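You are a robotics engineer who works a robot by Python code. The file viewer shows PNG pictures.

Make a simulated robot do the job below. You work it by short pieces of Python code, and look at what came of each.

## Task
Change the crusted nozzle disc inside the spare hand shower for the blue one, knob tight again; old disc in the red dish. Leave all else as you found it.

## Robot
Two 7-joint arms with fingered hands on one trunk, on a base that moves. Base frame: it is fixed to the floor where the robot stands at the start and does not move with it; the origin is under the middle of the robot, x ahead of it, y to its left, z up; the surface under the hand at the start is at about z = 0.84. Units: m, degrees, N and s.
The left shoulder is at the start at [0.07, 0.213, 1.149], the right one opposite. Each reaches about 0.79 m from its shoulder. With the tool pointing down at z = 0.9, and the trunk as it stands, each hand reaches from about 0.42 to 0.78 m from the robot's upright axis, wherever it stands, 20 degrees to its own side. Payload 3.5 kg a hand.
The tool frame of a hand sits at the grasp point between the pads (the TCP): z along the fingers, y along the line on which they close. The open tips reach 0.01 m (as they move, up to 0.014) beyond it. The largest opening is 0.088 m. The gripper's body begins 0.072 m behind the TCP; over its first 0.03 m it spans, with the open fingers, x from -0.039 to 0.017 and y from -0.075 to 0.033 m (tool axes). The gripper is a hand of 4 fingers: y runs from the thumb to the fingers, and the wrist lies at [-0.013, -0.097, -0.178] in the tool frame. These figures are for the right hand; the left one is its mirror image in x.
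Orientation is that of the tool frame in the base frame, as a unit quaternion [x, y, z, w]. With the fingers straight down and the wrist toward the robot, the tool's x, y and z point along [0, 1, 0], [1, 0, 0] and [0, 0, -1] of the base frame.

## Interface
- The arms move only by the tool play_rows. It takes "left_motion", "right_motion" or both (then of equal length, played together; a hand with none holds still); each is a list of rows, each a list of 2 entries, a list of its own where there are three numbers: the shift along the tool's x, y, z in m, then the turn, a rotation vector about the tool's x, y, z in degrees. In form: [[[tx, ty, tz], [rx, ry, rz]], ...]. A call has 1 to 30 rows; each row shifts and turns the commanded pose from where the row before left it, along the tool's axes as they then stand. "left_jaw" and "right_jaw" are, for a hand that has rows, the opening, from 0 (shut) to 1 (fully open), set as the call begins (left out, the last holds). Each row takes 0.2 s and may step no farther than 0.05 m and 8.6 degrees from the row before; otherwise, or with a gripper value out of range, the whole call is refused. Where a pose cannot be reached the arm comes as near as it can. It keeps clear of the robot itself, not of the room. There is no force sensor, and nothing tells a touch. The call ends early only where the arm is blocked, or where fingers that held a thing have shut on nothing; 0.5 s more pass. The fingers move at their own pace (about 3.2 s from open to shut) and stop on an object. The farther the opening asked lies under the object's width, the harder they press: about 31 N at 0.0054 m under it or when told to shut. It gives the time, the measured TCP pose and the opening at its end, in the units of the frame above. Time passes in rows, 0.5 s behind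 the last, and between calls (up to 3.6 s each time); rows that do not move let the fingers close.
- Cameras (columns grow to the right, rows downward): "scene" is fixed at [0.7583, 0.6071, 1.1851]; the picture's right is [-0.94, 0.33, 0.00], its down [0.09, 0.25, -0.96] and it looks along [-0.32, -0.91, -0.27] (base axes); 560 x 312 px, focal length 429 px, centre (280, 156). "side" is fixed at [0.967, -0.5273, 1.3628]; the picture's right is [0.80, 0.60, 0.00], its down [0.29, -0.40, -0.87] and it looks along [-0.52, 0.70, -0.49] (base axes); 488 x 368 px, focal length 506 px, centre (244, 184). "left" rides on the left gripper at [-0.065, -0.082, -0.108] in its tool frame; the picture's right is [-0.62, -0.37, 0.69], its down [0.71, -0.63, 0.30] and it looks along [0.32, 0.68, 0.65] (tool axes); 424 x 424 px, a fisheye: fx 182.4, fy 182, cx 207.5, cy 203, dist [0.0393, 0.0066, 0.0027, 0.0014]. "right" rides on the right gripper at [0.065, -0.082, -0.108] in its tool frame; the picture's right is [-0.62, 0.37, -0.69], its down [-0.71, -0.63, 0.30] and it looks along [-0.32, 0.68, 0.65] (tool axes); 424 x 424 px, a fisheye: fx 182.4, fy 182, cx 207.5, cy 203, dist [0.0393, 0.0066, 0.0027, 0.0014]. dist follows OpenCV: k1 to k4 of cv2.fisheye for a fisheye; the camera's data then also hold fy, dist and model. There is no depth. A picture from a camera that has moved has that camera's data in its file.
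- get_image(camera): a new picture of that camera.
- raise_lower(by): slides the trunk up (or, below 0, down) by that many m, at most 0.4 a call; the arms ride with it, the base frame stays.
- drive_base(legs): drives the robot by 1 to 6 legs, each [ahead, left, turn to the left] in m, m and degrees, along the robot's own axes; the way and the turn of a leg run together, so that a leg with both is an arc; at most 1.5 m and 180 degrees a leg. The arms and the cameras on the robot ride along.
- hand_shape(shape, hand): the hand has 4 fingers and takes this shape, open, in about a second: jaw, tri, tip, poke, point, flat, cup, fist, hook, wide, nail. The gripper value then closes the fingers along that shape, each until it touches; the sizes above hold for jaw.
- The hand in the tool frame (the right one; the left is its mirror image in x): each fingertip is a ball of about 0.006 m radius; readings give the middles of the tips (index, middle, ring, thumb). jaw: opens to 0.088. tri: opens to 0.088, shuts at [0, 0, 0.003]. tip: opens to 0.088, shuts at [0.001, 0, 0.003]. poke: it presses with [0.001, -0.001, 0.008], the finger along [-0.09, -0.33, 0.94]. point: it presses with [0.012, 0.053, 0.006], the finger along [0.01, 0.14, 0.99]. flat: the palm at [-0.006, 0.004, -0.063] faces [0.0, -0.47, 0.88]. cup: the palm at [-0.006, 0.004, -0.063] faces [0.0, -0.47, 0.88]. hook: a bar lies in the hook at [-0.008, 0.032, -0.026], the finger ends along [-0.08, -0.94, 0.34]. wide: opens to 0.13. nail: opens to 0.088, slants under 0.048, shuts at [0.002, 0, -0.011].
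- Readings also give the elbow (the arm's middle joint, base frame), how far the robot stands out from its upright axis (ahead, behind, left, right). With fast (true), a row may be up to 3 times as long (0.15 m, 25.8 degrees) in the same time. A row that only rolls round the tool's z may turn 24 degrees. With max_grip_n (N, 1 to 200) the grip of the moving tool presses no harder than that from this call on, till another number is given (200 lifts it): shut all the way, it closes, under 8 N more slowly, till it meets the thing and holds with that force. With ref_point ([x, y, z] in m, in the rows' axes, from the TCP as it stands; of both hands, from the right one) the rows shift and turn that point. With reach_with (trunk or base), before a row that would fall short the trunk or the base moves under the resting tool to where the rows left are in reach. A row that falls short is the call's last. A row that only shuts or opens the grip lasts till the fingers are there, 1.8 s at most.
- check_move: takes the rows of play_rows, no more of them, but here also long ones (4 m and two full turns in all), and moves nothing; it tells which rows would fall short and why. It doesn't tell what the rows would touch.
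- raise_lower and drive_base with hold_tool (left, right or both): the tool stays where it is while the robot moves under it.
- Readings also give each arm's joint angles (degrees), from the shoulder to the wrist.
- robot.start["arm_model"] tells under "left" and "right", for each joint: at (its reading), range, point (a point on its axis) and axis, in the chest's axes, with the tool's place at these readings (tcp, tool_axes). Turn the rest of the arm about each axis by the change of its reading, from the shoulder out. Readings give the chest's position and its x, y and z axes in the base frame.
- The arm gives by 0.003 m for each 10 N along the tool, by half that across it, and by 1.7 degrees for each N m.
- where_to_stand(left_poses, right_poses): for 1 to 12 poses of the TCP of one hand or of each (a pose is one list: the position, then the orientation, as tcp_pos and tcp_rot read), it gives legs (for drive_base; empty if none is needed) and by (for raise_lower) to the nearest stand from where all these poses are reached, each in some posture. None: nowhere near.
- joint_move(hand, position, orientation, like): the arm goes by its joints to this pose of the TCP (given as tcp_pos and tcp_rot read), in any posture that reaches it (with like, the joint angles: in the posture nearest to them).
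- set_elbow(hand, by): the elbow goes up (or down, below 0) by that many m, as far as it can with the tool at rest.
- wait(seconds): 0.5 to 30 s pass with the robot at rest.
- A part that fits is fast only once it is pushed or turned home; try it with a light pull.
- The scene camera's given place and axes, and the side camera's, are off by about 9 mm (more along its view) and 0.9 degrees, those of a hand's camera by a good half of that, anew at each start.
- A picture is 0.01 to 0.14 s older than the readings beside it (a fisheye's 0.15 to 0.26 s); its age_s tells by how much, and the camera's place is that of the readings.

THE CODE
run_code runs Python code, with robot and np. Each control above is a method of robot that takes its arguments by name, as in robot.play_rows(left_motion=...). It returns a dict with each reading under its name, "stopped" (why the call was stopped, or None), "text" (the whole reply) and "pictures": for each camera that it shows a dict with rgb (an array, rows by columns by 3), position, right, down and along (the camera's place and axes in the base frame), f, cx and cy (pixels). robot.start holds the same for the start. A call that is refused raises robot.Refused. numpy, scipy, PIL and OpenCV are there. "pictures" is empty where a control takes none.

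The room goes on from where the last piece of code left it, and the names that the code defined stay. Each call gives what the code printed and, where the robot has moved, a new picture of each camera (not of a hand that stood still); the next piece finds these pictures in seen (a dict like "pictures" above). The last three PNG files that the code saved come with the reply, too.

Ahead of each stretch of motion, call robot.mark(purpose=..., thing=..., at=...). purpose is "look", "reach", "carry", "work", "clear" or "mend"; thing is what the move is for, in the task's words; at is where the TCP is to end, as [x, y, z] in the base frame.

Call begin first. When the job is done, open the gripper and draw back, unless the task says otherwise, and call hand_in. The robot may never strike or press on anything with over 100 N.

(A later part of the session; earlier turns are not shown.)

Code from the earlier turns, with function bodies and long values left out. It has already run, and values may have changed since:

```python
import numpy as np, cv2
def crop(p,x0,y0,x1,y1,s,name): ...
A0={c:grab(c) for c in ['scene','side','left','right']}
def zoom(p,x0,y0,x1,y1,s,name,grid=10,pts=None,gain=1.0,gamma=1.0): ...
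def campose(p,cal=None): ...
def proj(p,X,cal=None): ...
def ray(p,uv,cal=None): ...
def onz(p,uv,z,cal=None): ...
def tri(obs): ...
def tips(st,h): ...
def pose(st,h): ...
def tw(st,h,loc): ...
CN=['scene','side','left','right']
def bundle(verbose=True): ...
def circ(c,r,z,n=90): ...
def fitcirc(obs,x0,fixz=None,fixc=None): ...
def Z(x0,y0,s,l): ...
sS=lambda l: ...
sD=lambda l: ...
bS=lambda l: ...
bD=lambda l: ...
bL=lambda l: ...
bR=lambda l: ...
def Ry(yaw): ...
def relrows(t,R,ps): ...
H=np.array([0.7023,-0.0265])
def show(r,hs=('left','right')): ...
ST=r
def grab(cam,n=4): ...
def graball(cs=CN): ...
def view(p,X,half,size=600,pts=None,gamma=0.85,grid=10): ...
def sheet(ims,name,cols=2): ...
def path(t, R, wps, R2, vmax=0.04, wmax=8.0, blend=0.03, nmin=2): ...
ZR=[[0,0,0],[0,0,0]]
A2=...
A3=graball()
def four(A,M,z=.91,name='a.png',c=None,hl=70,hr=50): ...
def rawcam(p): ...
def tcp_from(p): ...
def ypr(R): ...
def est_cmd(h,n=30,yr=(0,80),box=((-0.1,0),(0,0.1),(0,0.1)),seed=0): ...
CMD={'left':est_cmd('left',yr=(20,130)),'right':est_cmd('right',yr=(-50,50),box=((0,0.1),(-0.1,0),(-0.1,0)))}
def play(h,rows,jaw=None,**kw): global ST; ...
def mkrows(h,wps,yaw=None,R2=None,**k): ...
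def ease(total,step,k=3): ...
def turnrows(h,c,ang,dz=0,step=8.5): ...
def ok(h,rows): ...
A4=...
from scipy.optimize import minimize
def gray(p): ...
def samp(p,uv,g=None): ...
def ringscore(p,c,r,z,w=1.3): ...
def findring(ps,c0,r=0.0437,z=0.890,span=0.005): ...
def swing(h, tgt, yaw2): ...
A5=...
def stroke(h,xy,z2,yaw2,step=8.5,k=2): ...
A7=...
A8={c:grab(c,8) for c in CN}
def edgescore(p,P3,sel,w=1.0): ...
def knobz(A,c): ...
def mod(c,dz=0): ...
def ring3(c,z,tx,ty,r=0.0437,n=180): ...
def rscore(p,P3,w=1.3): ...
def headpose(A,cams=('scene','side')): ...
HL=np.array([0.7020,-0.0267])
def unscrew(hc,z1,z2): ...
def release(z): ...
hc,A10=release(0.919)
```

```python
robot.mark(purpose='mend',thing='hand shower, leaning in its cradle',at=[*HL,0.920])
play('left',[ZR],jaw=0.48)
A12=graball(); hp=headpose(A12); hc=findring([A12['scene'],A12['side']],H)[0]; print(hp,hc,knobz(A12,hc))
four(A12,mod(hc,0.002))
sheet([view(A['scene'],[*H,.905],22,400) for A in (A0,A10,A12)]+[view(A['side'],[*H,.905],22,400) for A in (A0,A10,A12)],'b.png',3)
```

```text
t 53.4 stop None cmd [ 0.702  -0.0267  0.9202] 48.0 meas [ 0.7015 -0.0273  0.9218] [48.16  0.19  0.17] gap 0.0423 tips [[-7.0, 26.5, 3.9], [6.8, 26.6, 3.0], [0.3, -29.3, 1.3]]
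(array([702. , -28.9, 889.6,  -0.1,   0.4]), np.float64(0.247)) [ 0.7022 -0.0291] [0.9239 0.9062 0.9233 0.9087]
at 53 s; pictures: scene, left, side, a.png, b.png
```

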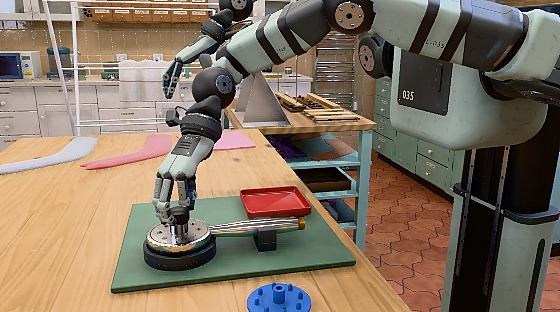

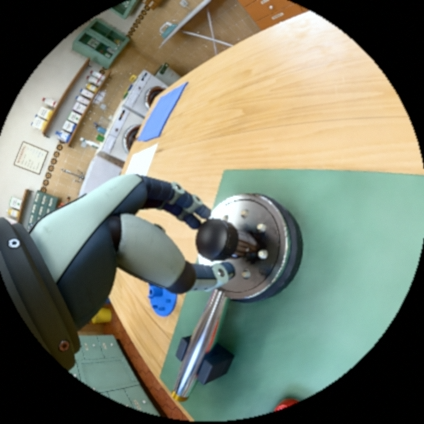

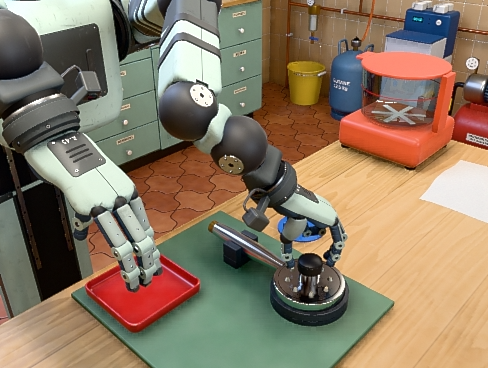

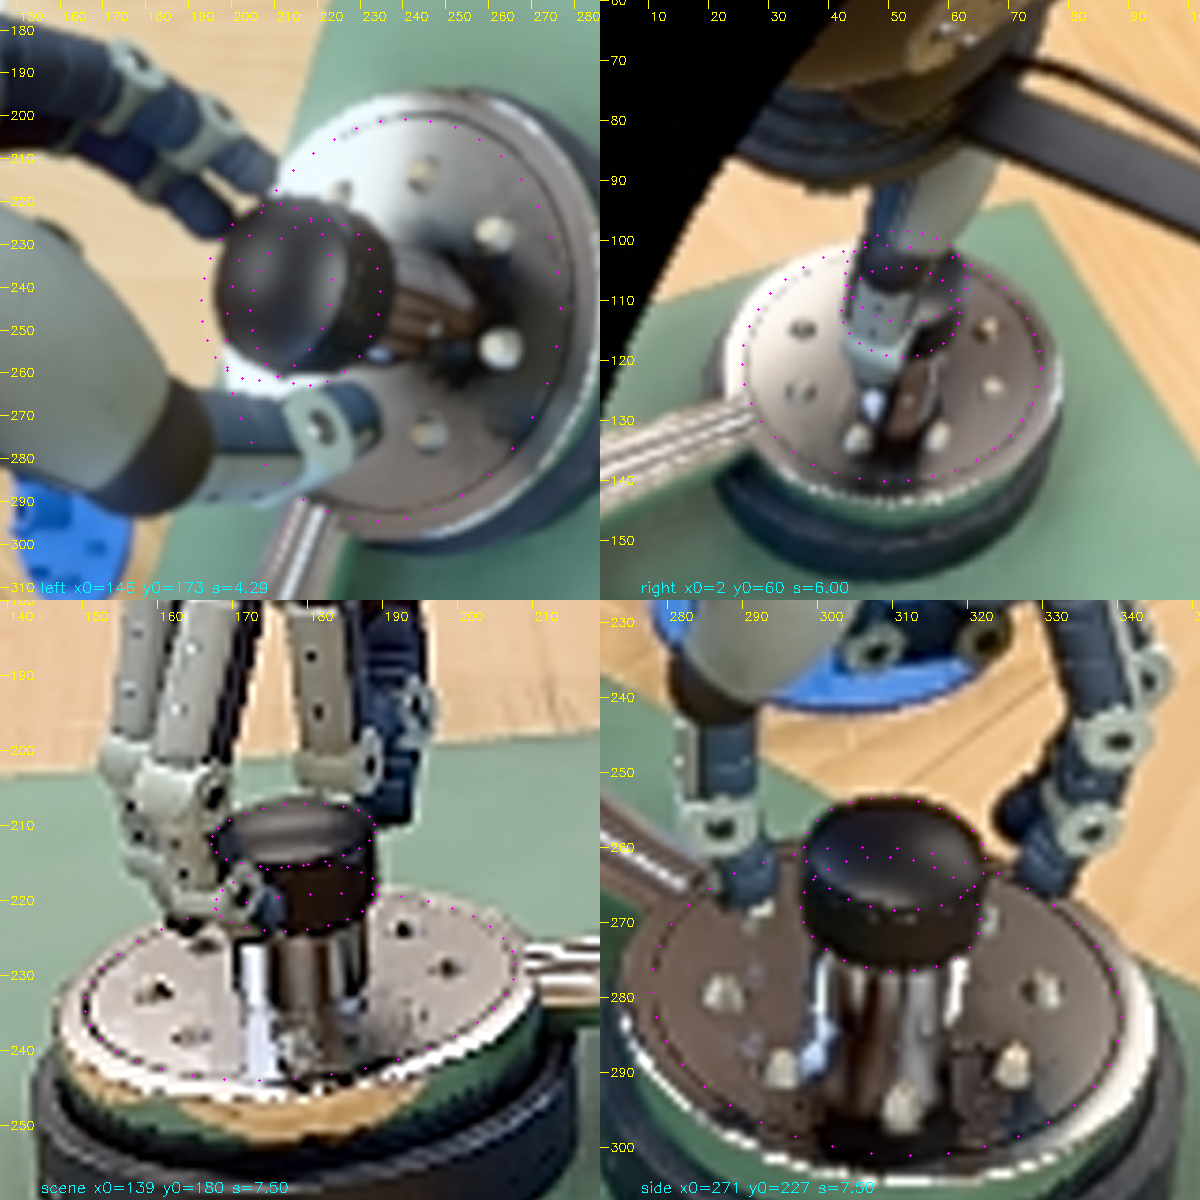

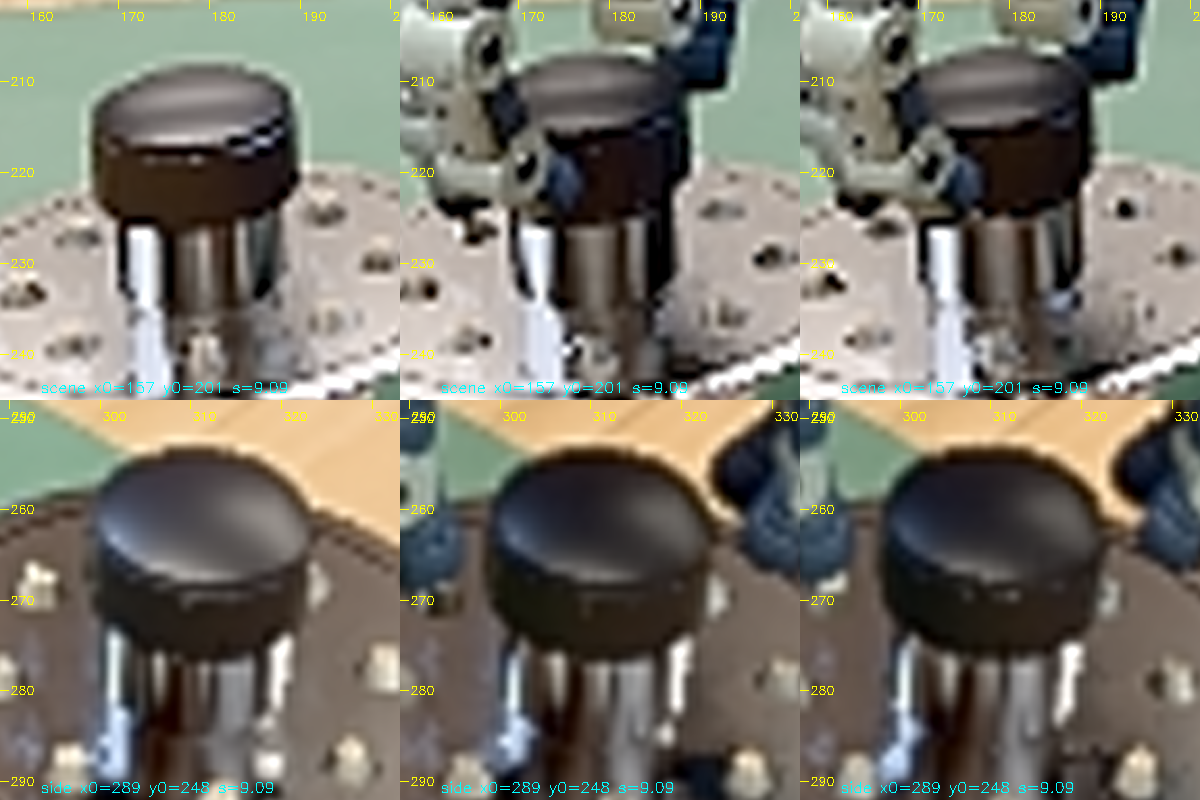

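```python
INH=np.array([0.0018,0,0])
def tcp_for(c,yaw,z): return np.array([c[0],c[1],z])-Ry(yaw)@INH
def stroke(h,xy,z2,yaw2,step=8.5,k=2):
    t,R=CMD[h]; y1=ypr(R)[0]; ps=[]; c0=(t+R@INH)[:2]
    for u in np.cumsum(ease(yaw2-y1,step,k=k)):
        v=min(1,u*3); y=y1+(yaw2-y1)*u; ps.append((tcp_for(c0+(np.array(xy)-c0)*v,y,t[2]+(z2-t[2])*u),Ry(y)))
    return relrows(t,R,ps)
HL=np.array([0.7020,-0.0270])
def unscrew(hc,z1,z2,F=10):
    rows=swing('left',tcp_for(hc,-125,z1),-125)
    if not ok('left',rows): return
    robot.mark(purpose='reach',thing='knob of the hand shower',at=[*hc,z1])
    play('left',rows); play('left',[ZR],jaw=0.0,max_grip_n=F)
    rows=stroke('left',HL,z2,48)
    if not ok('left',rows): return
    robot.mark(purpose='work',thing='knob of the hand shower',at=[*HL,z2])
    play('left',rows)
    A=graball(); hp=headpose(A); print('head',hp,'knob z',knobz(A,hp[0][:2]/1000)); four(A,mod(hp[0][:2]/1000,0.002)); return A
A13=unscrew(hc-[0.0005,0],0.918,0.9192)
```

```text
t 56.8 stop None cmd [ 0.7002 -0.0281  0.918 ] -125.0 meas [ 0.6998 -0.0298  0.9195] [-124.8    -0.14   -0.08] gap 0.0423 tips [[-7.0, 26.5, 3.9], [6.8, 26.6, 3.0], [0.3, -29.3, 1.3]]
t 58.3 stop None cmd [ 0.7002 -0.0281  0.918 ] -125.0 meas [ 0.6996 -0.0293  0.9195] [-124.91   -0.18   -0.18] gap 0.0245 tips [[-7.3, 16.2, 3.4], [6.9, 19.2, 4.0], [0.2, -22.3, 2.5]]
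t 63.8 stop None cmd [ 0.7033 -0.0282  0.9192] 48.0 meas [ 0.7024 -0.0288  0.9197] [47.91  0.02  0.36] gap 0.0248 tips [[-6.8, 15.9, 2.6], [6.9, 19.2, 4.0], [-0.3, -21.0, 3.3]]
head (array([699.1, -26.6, 890. ,   0.3,   0.1]), np.float64(0.243)) knob z [0.925  0.9079 0.9246 0.909 ]
at 64 s; pictures: scene, left, side, a.png
```

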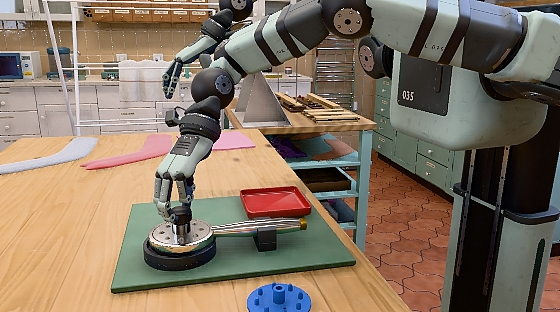

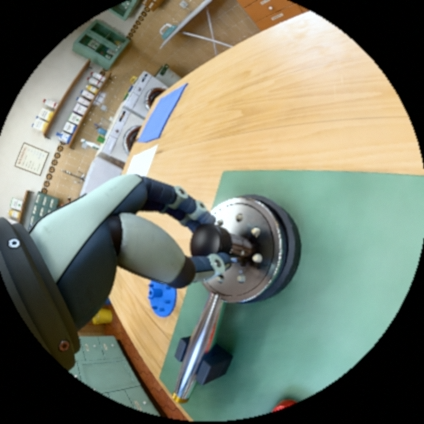

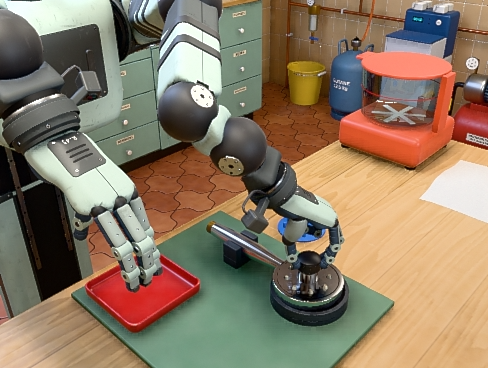

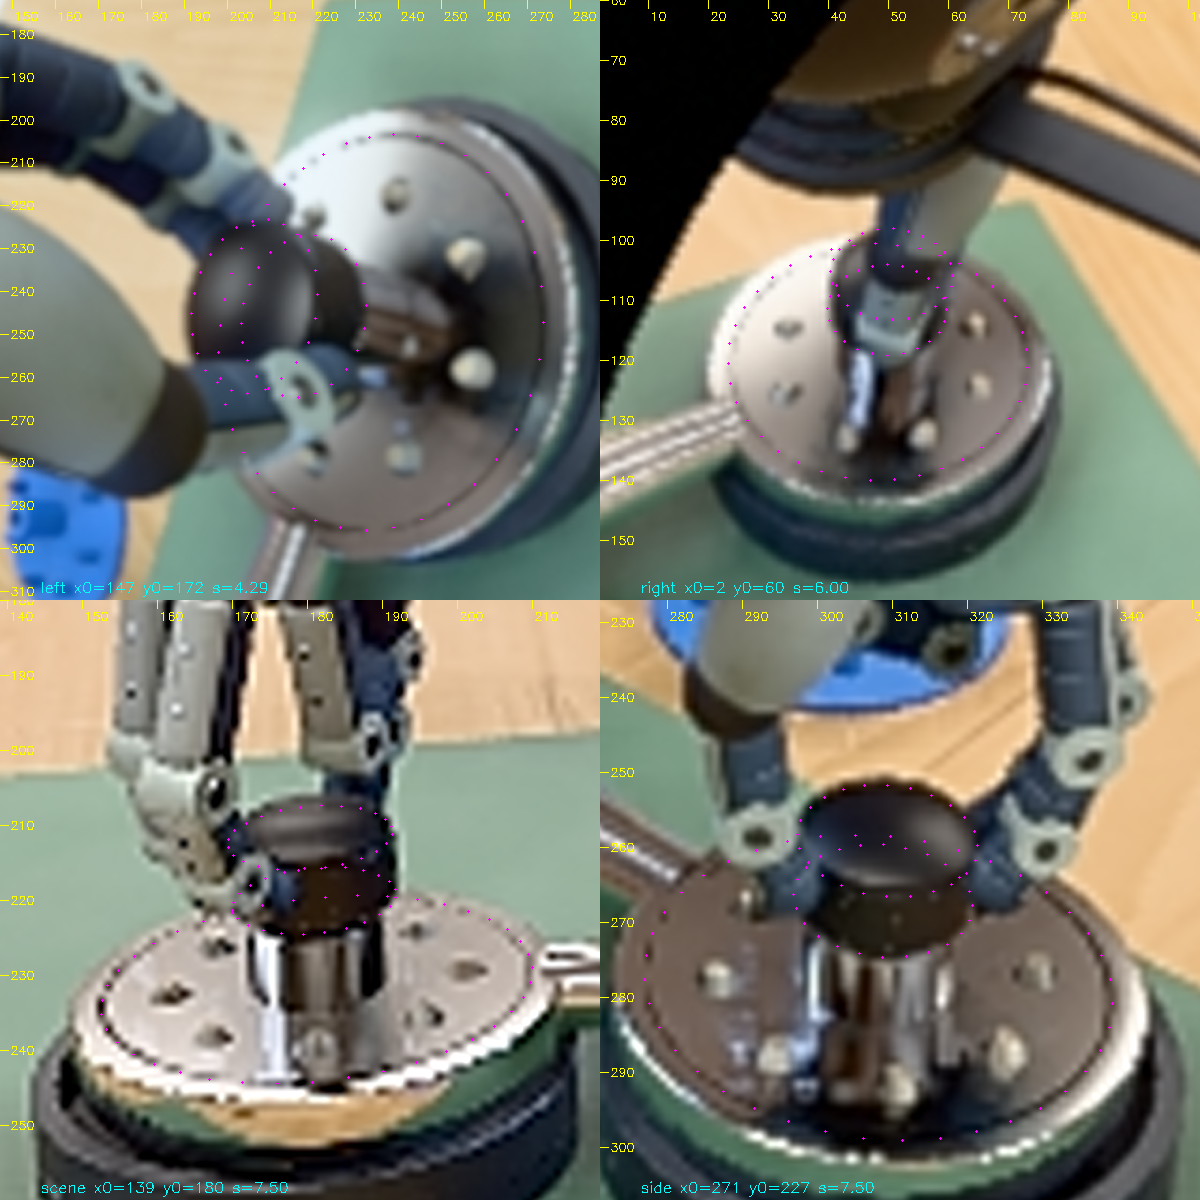

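```python
robot.mark(purpose='work',thing='knob of the hand shower',at=[*HL,0.922])
play('left',[[[0,0,-0.00125],[0,0,0]]]*2)
A14=graball(); hp=headpose(A14); print('head',hp,'knob z',knobz(A14,hp[0][:2]/1000)); four(A14,mod(hp[0][:2]/1000,0.002))
```

```text
t 64.6 stop None cmd [ 0.7033 -0.0282  0.9217] 48.0 meas [ 0.7039 -0.0295  0.9238] [47.91  0.08  0.21] gap 0.0248 tips [[-6.8, 15.9, 2.6], [6.9, 19.2, 4.0], [-0.3, -21.0, 3.3]]
head (array([700.4, -27.2, 892.1,   1. ,  -0.3]), np.float64(0.2)) knob z [0.9271 0.9098 0.9266 0.9118]
at 65 s; pictures: scene, side, a.png
```

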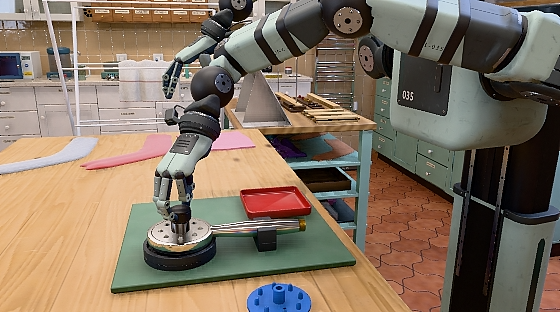

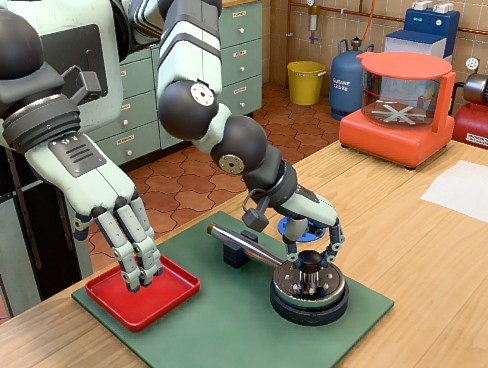

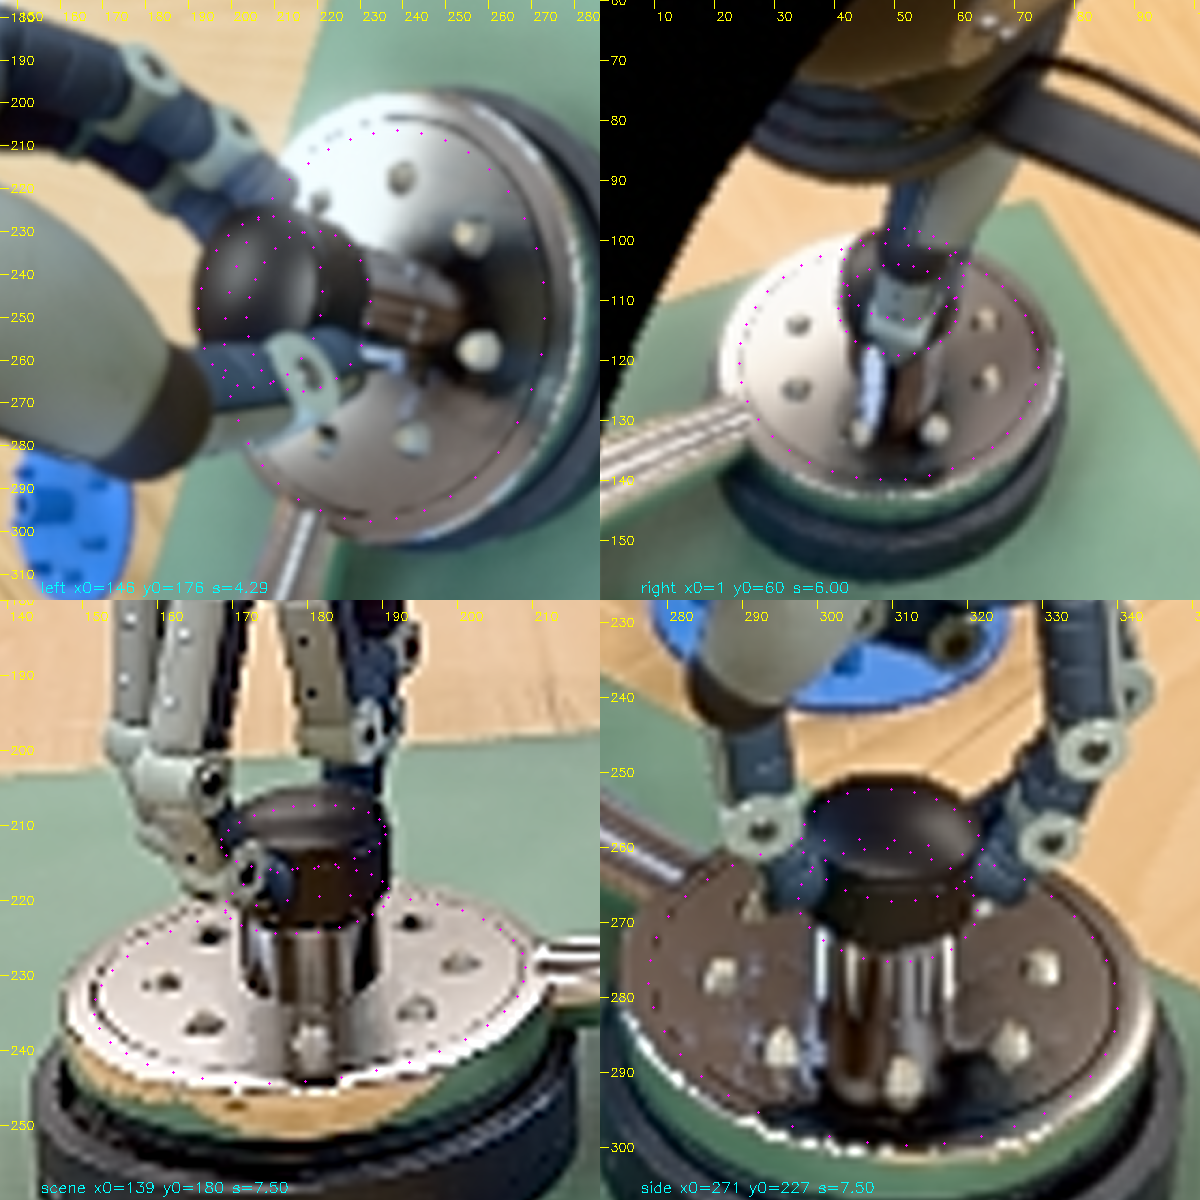

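```python
INH=np.array([0.002,-0.0012,0])
def stroke(h,xy,z2,yaw2,step=8.5,k=2,extra=0):
    t,R=CMD[h]; y1=ypr(R)[0]; ps=[]; c0=(t+R@INH)[:2]
    for u in np.cumsum(ease(yaw2-y1,step,k=k)):
        v=min(1,u*3); y=y1+(yaw2-y1)*u; ps.append((tcp_for(c0+(np.array(xy)-c0)*v,y,t[2]+(z2-t[2])*u+extra*max(0,(u-0.85)/0.15)),Ry(y)))
    return relrows(t,R,ps)
def release(down):
    robot.mark(purpose='reach',thing='knob of the hand shower',at=[*HL,0.919])
    play('left',[[[0,0,down],[0,0,0]],ZR,ZR],jaw=0.46)
    A=graball(('scene','side')); hc=findring([A['scene'],A['side']],H); print('free: head',hc,'knob z',knobz(A,hc[0])); return hc[0],A
def unscrew(hc,z1,F=10):
    rows=swing('left',tcp_for(hc,-125,z1),-125)
    if not ok('left',rows): return
    robot.mark(purpose='reach',thing='knob of the hand shower',at=[*hc,z1])
    play('left',rows); play('left',[ZR],jaw=0.0,max_grip_n=F)
    rows=stroke('left',HL,z1+0.0004,48,extra=0.0022)
    if not ok('left',rows): return
    robot.mark(purpose='work',thing='knob of the hand shower',at=[*HL,z1+0.003])
    play('left',rows)
    A=graball(); hp=headpose(A); print('head',hp,'knob z',knobz(A,hp[0][:2]/1000)); four(A,mod(hp[0][:2]/1000,0.002)); return A
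hc,A15=release(0.0025)
if ST['left_finger_gap']>0.036: A16=unscrew(hc,0.9185)
```

```text
t 65.7 stop None cmd [ 0.7033 -0.0282  0.9192] 48.0 meas [ 0.7029 -0.0285  0.9213] [48.06 -0.02  0.25] gap 0.0371 tips [[-7.6, 25.0, 4.5], [6.5, 25.8, 4.5], [-0.1, -26.7, 3.6]]
free: head (array([ 0.7003, -0.027 ]), np.float64(0.224)) knob z [0.925  0.9078 0.9241 0.9085]
t 68.7 stop None cmd [ 0.698  -0.0268  0.9185] -125.0 meas [ 0.6994 -0.028   0.9199] [-124.91   -0.03   -0.11] gap 0.0397 tips [[-6.8, 26.3, 2.7], [6.5, 25.8, 4.5], [-0.1, -26.7, 3.6]]
t 70.2 stop None cmd [ 0.698  -0.0268  0.9185] -125.0 meas [ 0.6992 -0.0278  0.9194] [-124.91   -0.07   -0.22] gap 0.0259 tips [[-7.4, 16.9, 2.5], [7.4, 17.9, 2.7], [0.0, -23.5, 2.2]]
t 75.1 stop None cmd [ 0.7043 -0.0274  0.9211] 48.0 meas [ 0.7027 -0.0286  0.9234] [48.06  0.38  0.35] gap 0.0253 tips [[-8.4, 15.8, 2.5], [7.4, 17.3, 3.0], [0.1, -22.1, 2.4]]
head (array([698.3, -25.4, 889.5,   1.5,   0. ]), np.float64(0.128)) knob z [0.924  0.9121 0.9245 0.9088]
at 75 s; pictures: scene, side, a.png
```

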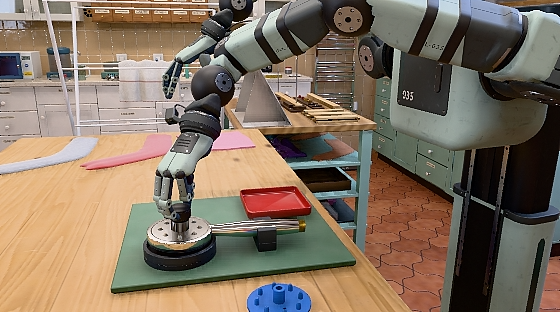

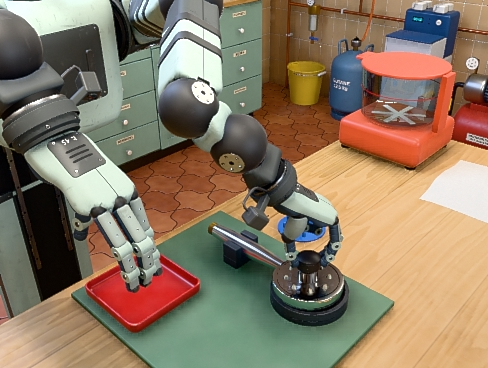

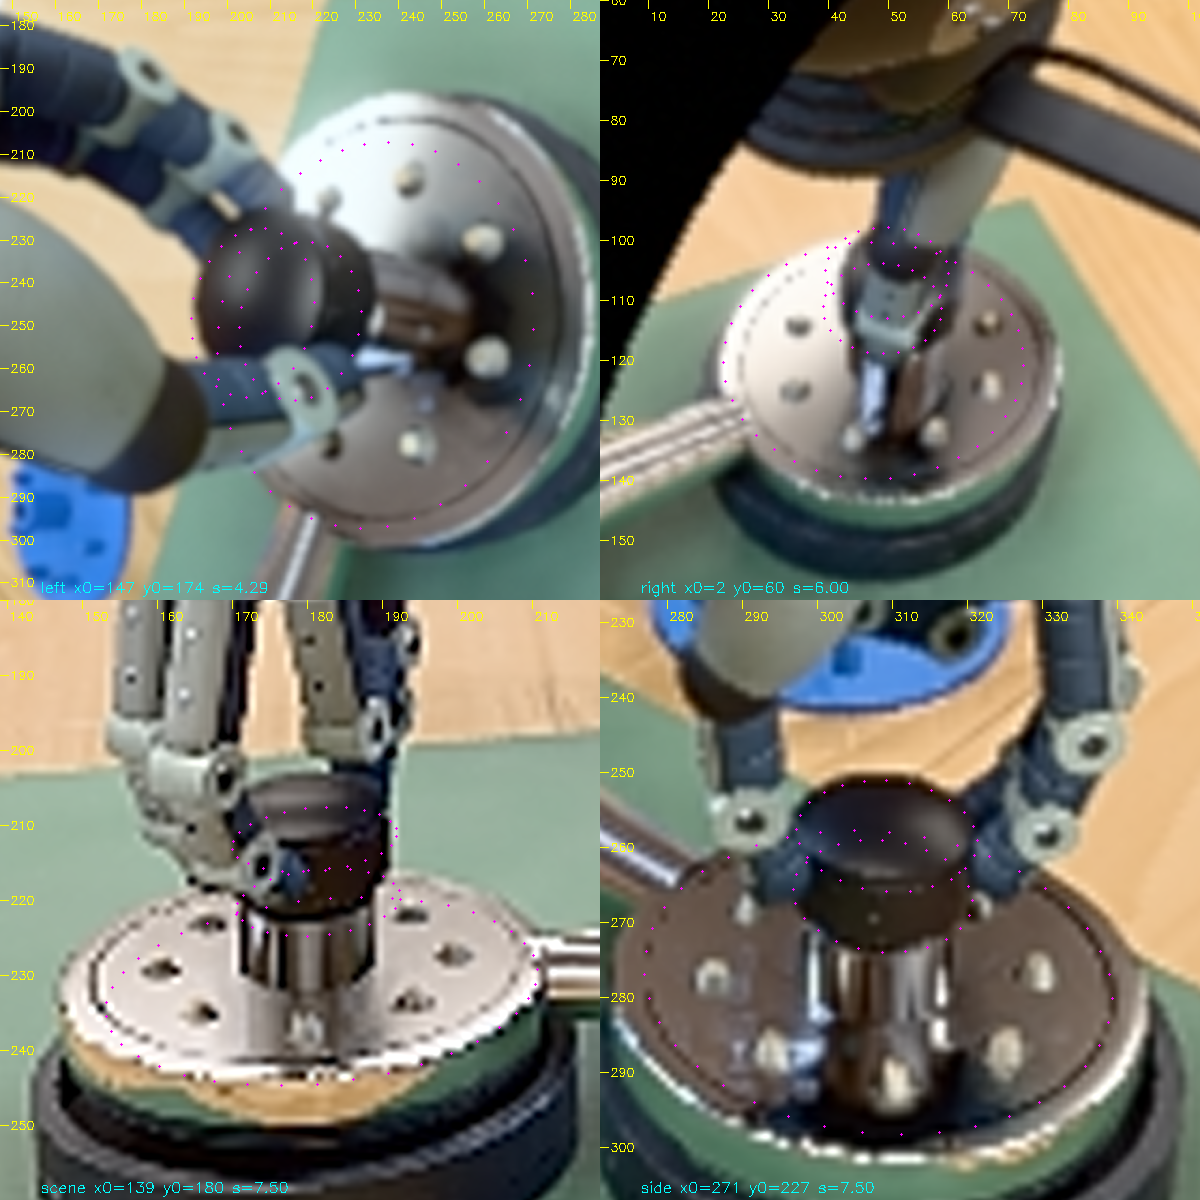

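```python
def headpose(A,cams=('scene','side')):
    best=None
    f=lambda x:-sum(rscore(A[k],ring3(x[:2]/1000,x[2]/1000,x[3]/1000,x[4]/1000)) for k in cams)
    rg=np.random.default_rng(0)
    for z in (0.8897,0.8915,0.893):
        c=findring([A[k] for k in cams],H,z=z)[0]*1000
        for i in range(6):
            x0=np.r_[c,z*1000,0,0]+rg.normal(size=5)*0.9*(i>0)
            s=minimize(f,x0,method='Nelder-Mead',options={'initial_simplex':np.vstack([x0,x0+np.eye(5)*0.7]),'xatol':0.03,'fatol':1e-4})
            if best is None or s.fun<best.fun: best=s
    return np.round(best.x,1),round(-best.fun,3)
print(headpose(A16))
hc,A17=release(0.0022)
kz=knobz(A17,hc)
sheet([view(A['scene'],[*H,.905],22,400) for A in (A0,A15,A17)]+[view(A['side'],[*H,.905],22,400) for A in (A0,A15,A17)],'b.png',3)
if ST['left_finger_gap']>0.036 and kz[0]+kz[2]>0.9247+0.924: A18=unscrew(hc,0.919)
```

```text
(array([700.5, -29.7, 893.4,   1.3,  -0.4]), np.float64(0.222))
t 76.8 stop None cmd [ 0.7043 -0.0274  0.9189] 48.0 meas [ 0.7048 -0.0277  0.9208] [48.06  0.27  0.39] gap 0.0404 tips [[-6.9, 25.6, 2.7], [7.8, 25.8, 2.7], [-0.3, -26.8, 3.7]]
free: head (array([ 0.7012, -0.0291]), np.float64(0.208)) knob z [0.926  0.9065 0.9247 0.9096]
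t 79.4 stop None cmd [ 0.6988 -0.0289  0.919 ] -125.0 meas [ 0.6996 -0.0299  0.9211] [-125.02   -0.11    0.03] gap 0.0404 tips [[-6.9, 25.6, 2.7], [7.8, 25.8, 2.7], [-0.3, -26.8, 3.7]]
t 81.6 stop None cmd [ 0.6988 -0.0289  0.919 ] -125.0 meas [ 0.6995 -0.0295  0.9212] [-124.8    0.     0. ] gap 0.0262 tips [[-6.8, 16.2, 2.9], [7.0, 18.2, 3.1], [-0.3, -22.2, 2.7]]
t 86.5 stop None cmd [ 0.7043 -0.0274  0.9216] 48.0 meas [ 0.703  -0.0309  0.9232] [48.06  0.08  0.21] gap 0.0255 tips [[-7.1, 17.7, 2.7], [7.3, 19.2, 3.8], [0.0, -21.1, 4.1]]
head (array([701.9, -29. , 891.2,   0.7,  -0.4]), np.float64(0.227)) knob z [0.9274 0.9096 0.9267 0.9105]
at 86 s; pictures: scene, side, b.png, a.png
```

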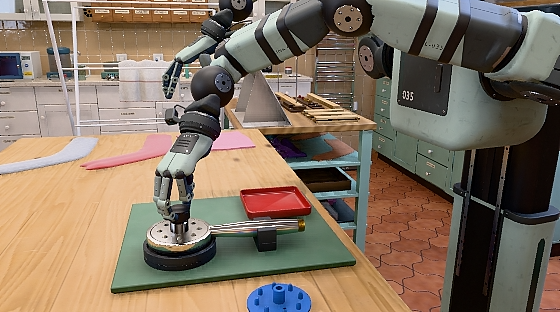

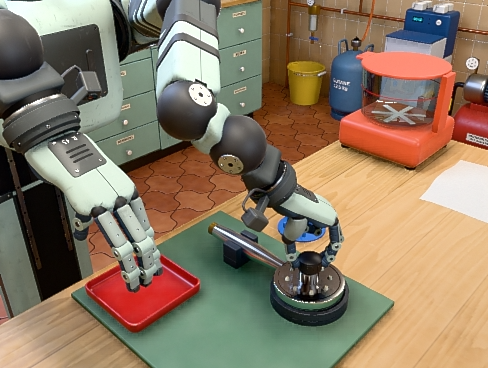

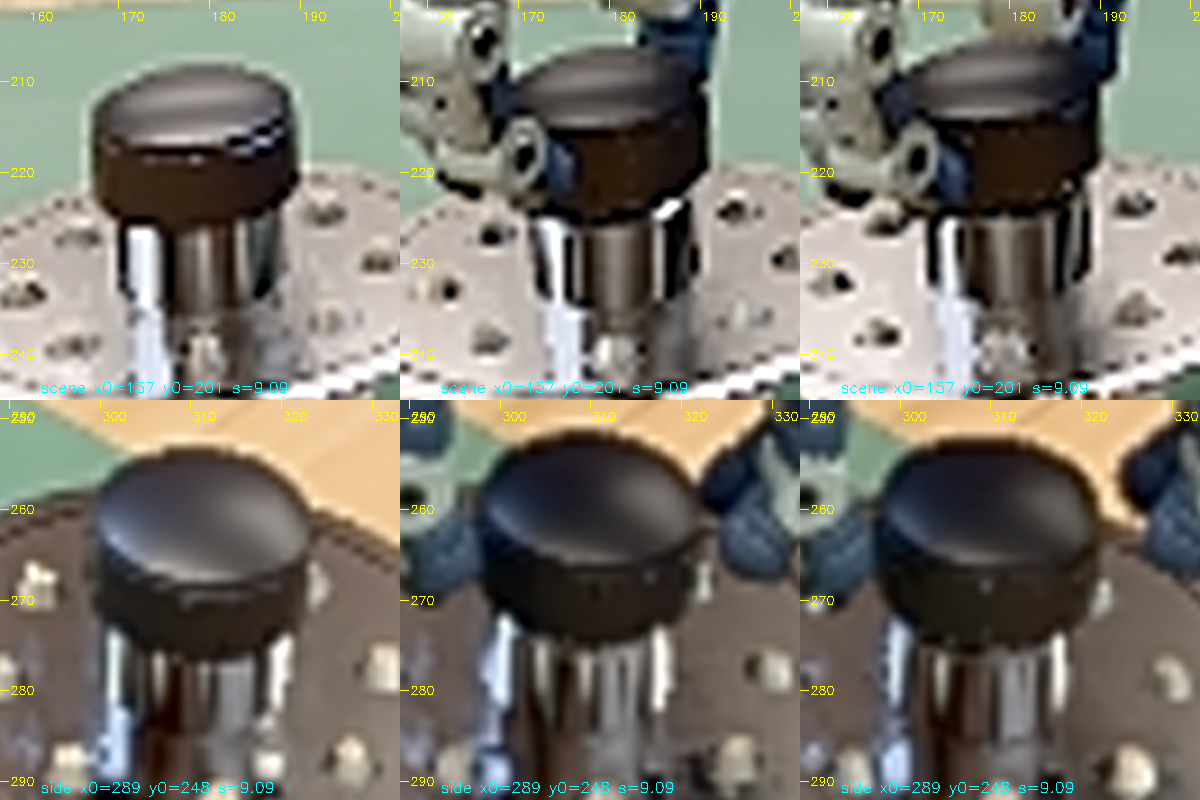

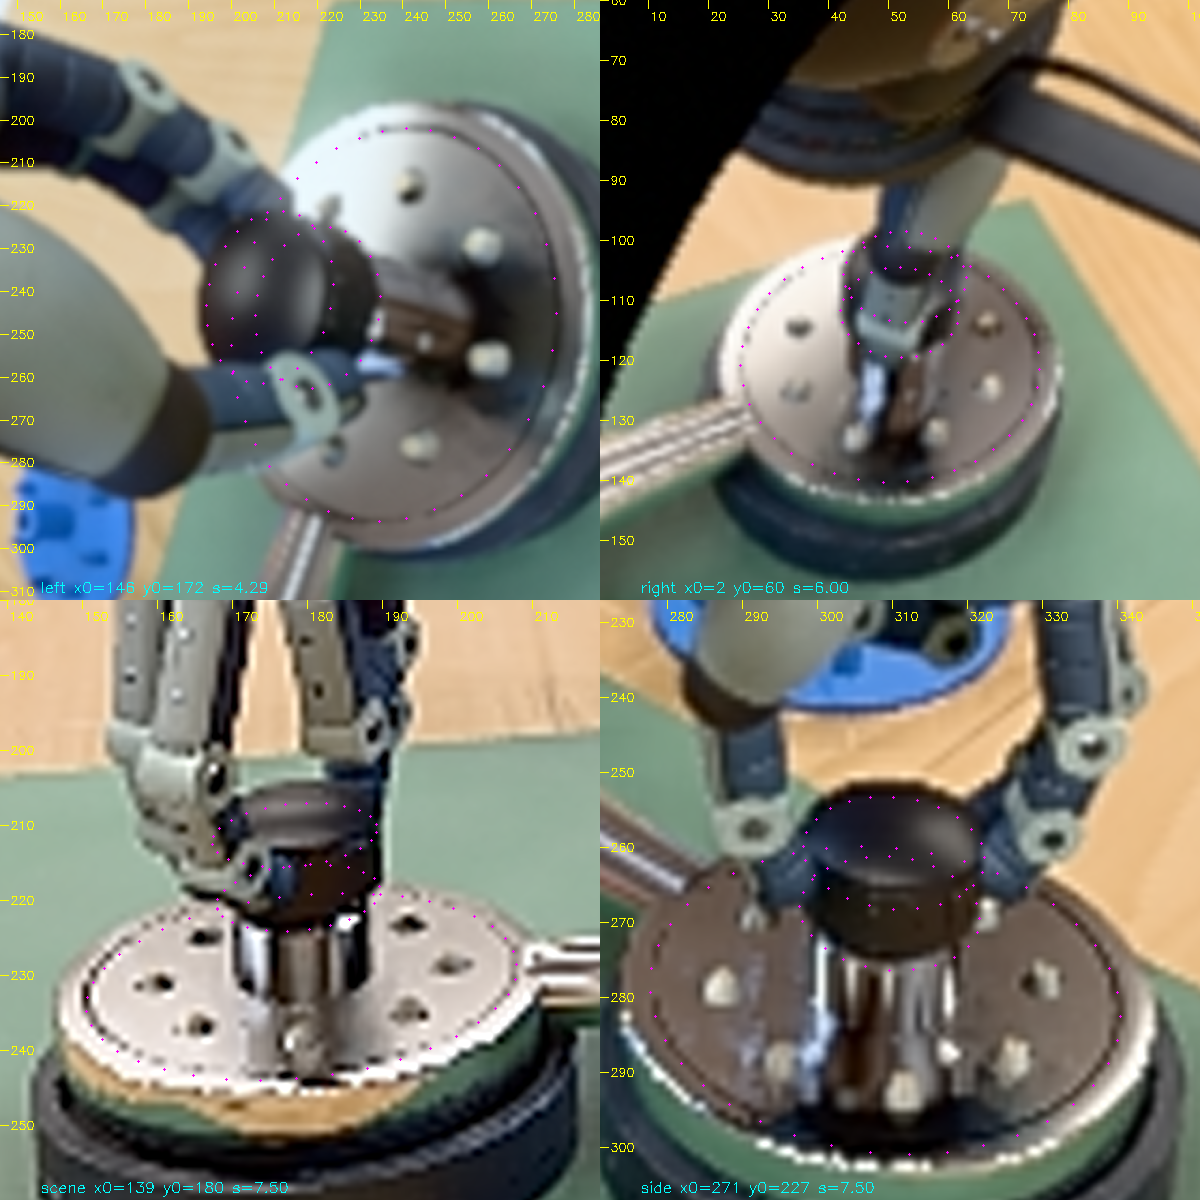

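```python
NST=7; z1=0.919
for i in range(2):
    hc,Af=release(0.0018); z1+=0.0005
    if ST['left_finger_gap']<0.034: break
    A19=unscrew(hc,z1); NST+=1
    hp=headpose(A19)[0]
    if hp[2]<890.4 or ST['left_finger_gap']<0.023 or abs(hp[3])>2.5 or abs(hp[4])>2.5: break
print(NST)
```

```text
t 88.3 stop None cmd [ 0.7043 -0.0274  0.9198] 48.0 meas [ 0.7038 -0.0295  0.9216] [47.91  0.12  0.32] gap 0.0391 tips [[-6.8, 26.1, 4.2], [7.1, 26.4, 3.4], [0.3, -27.4, 3.1]]
free: head (array([ 0.7023, -0.0291]), np.float64(0.235)) knob z [0.9264 0.9078 0.9251 0.9089]
t 91.4 stop None cmd [ 0.6999 -0.029   0.9195] -125.0 meas [ 0.7001 -0.0319  0.9207] [-124.91    0.18   -0.18] gap 0.0391 tips [[-6.8, 26.1, 4.2], [7.1, 26.4, 3.4], [0.3, -27.4, 3.1]]
t 92.9 stop None cmd [ 0.6999 -0.029   0.9195] -125.0 meas [ 0.6999 -0.0315  0.9206] [-124.8     0.18   -0.18] gap 0.0244 tips [[-7.7, 16.1, 2.8], [7.7, 17.7, 3.6], [0.1, -22.0, 1.9]]
t 97.8 stop None cmd [ 0.7043 -0.0274  0.9221] 48.0 meas [ 0.7046 -0.0297  0.9231] [48.16 -0.07  0.15] gap 0.0237 tips [[-6.9, 16.0, 3.8], [7.2, 17.0, 3.9], [-1.5, -22.4, 2.1]]
head (array([703. , -30.3, 892.2,   1. ,  -0.8]), np.float64(0.219)) knob z [0.9289 0.9105 0.9285 0.9119]
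t 99.3 stop None cmd [ 0.7043 -0.0274  0.9203] 48.0 meas [ 0.7058 -0.0284  0.9219] [48.16 -0.03  0.26] gap 0.0412 tips [[-7.3, 26.9, 3.2], [6.5, 25.9, 3.1], [0.4, -27.3, 1.9]]
free: head (array([ 0.702, -0.027]), np.float64(0.09)) knob z [0.9289 0.9106 0.9253 0.9091]
t 102.4 stop None cmd [ 0.6997 -0.0269  0.92  ] -125.0 meas [ 0.701  -0.0282  0.9222] [-124.66   -0.03   -0.11] gap 0.0412 tips [[-7.3, 26.9, 3.2], [6.5, 25.9, 3.1], [0.4, -27.3, 1.9]]
t 104.3 stop None cmd [ 0.6997 -0.0269  0.92  ] -125.0 meas [ 0.7007 -0.0282  0.9223] [-124.66   -0.03   -0.11] gap 0.0251 tips [[-7.9, 15.9, 2.6], [8.3, 17.2, 3.0], [0.1, -21.5, 2.1]]
t 109.8 stop None cmd [ 0.7043 -0.0274  0.9226] 48.0 meas [ 0.7063 -0.0289  0.925 ] [48.31  0.34  0.24] gap 0.0226 tips [[-6.5, 15.4, 4.3], [6.4, 17.1, 2.7], [-0.4, -21.9, 2.8]]
head (array([700.9, -28.3, 889.6,  -0.1,   0.1]), np.float64(0.236)) knob z [0.9241 0.9066 0.9289 0.9094]
9
at 110 s; pictures: scene, left, side, a.png
```

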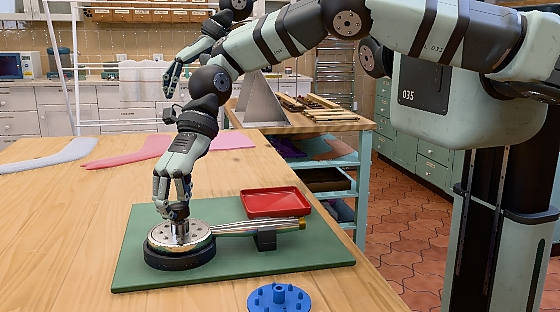

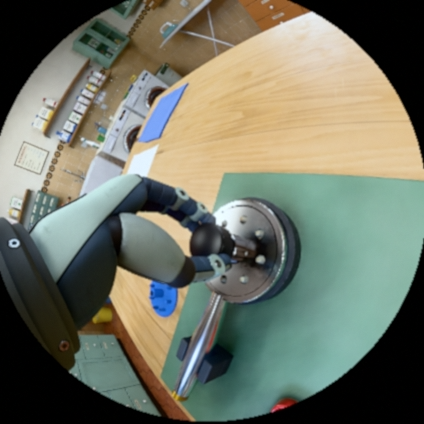

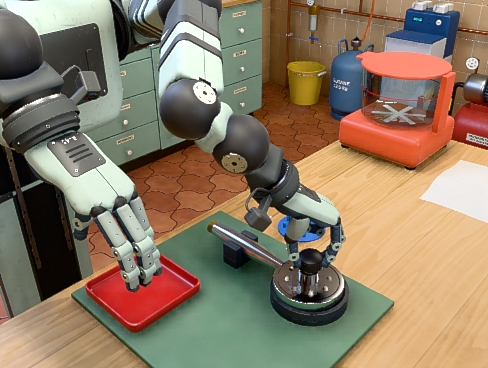

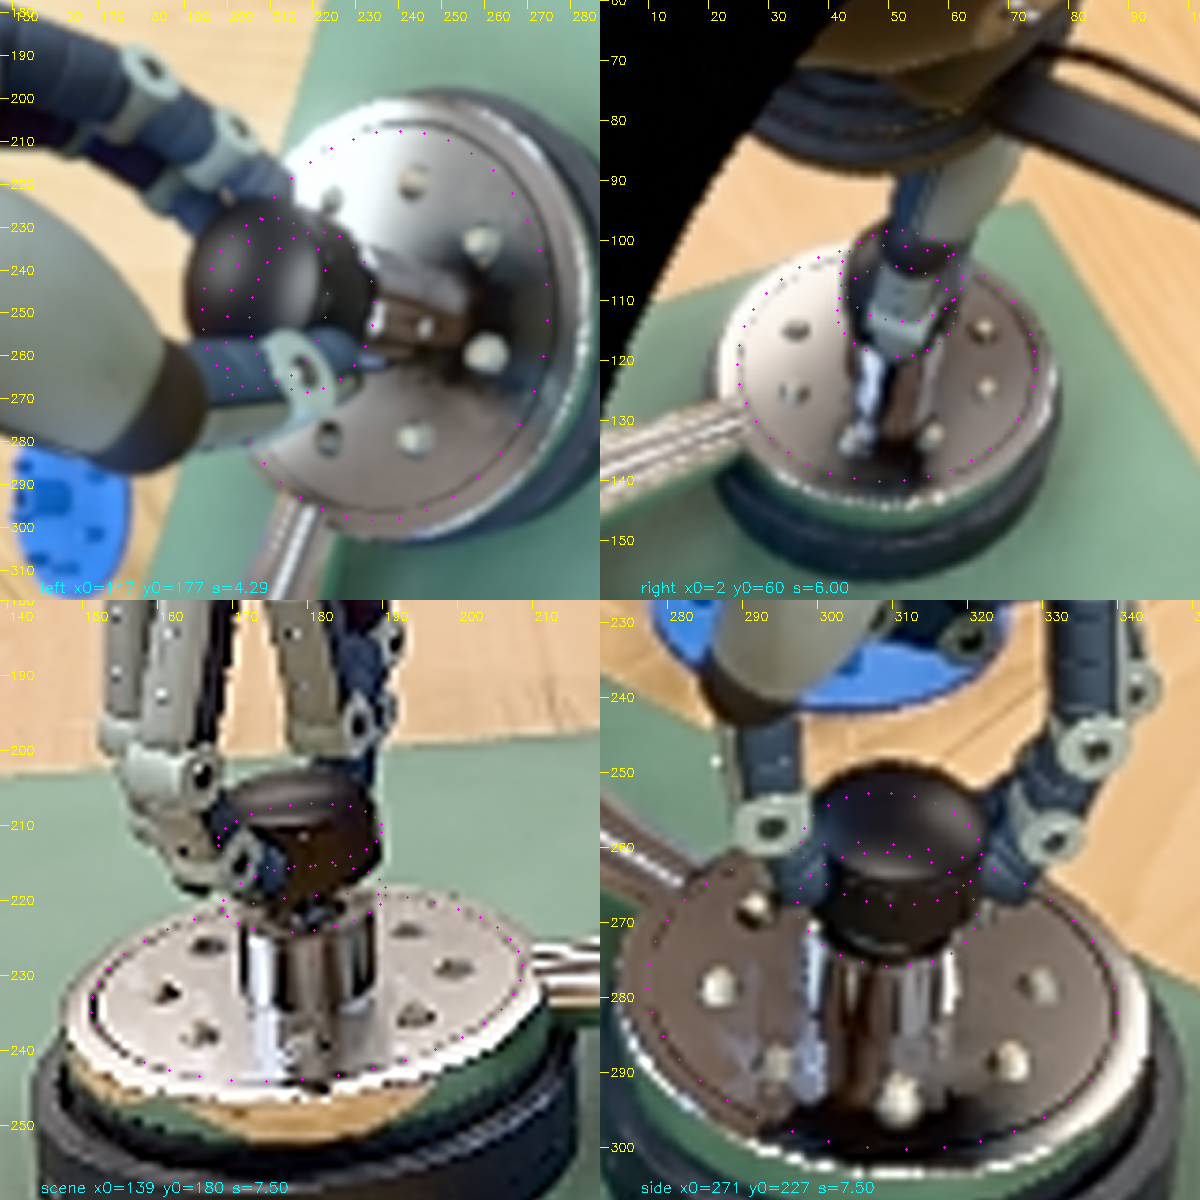

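```python
print(CMD['left'][0]); CMD['left']=est_cmd('left',yr=(-130,-20))
KNOB_OFF=(CMD['left'][0].copy(),np.array([0.7009,-0.0283]))
t,R=CMD['left']
robot.mark(purpose='carry',thing='knob of the hand shower',at=(t+[0,0,0.05]).tolist())
play('left',mkrows('left',[t+[-0.0005,0,0.05]],vmax=0.01))
A20=graball(); print(headpose(A20)); four(A20,None,z=0.94)
```

```text
[ 0.7043 -0.0274  0.9226]
left 30 [ 0.7055 -0.0291  0.9243] [48.36  0.02  0.06] rms 0.9448026110453657 
 [[-0.007   0.015   0.004 ]
 [ 0.007   0.017   0.0031]
 [ 0.021  -0.0039 -0.055 ]
 [ 0.     -0.0221  0.0031]]
t 111.7 stop None cmd [ 0.705  -0.0291  0.9743] 48.36 meas [ 0.7055 -0.0287  0.9739] [48.31  0.19  0.17] gap 0.0224 tips [[-7.9, 13.5, 3.4], [8.0, 18.3, 2.7], [-0.4, -21.9, 2.8]]
(array([700.9, -28.3, 889.5,   0. ,   0.4]), np.float64(0.264))
at 112 s; pictures: scene, left, side, a.png
```

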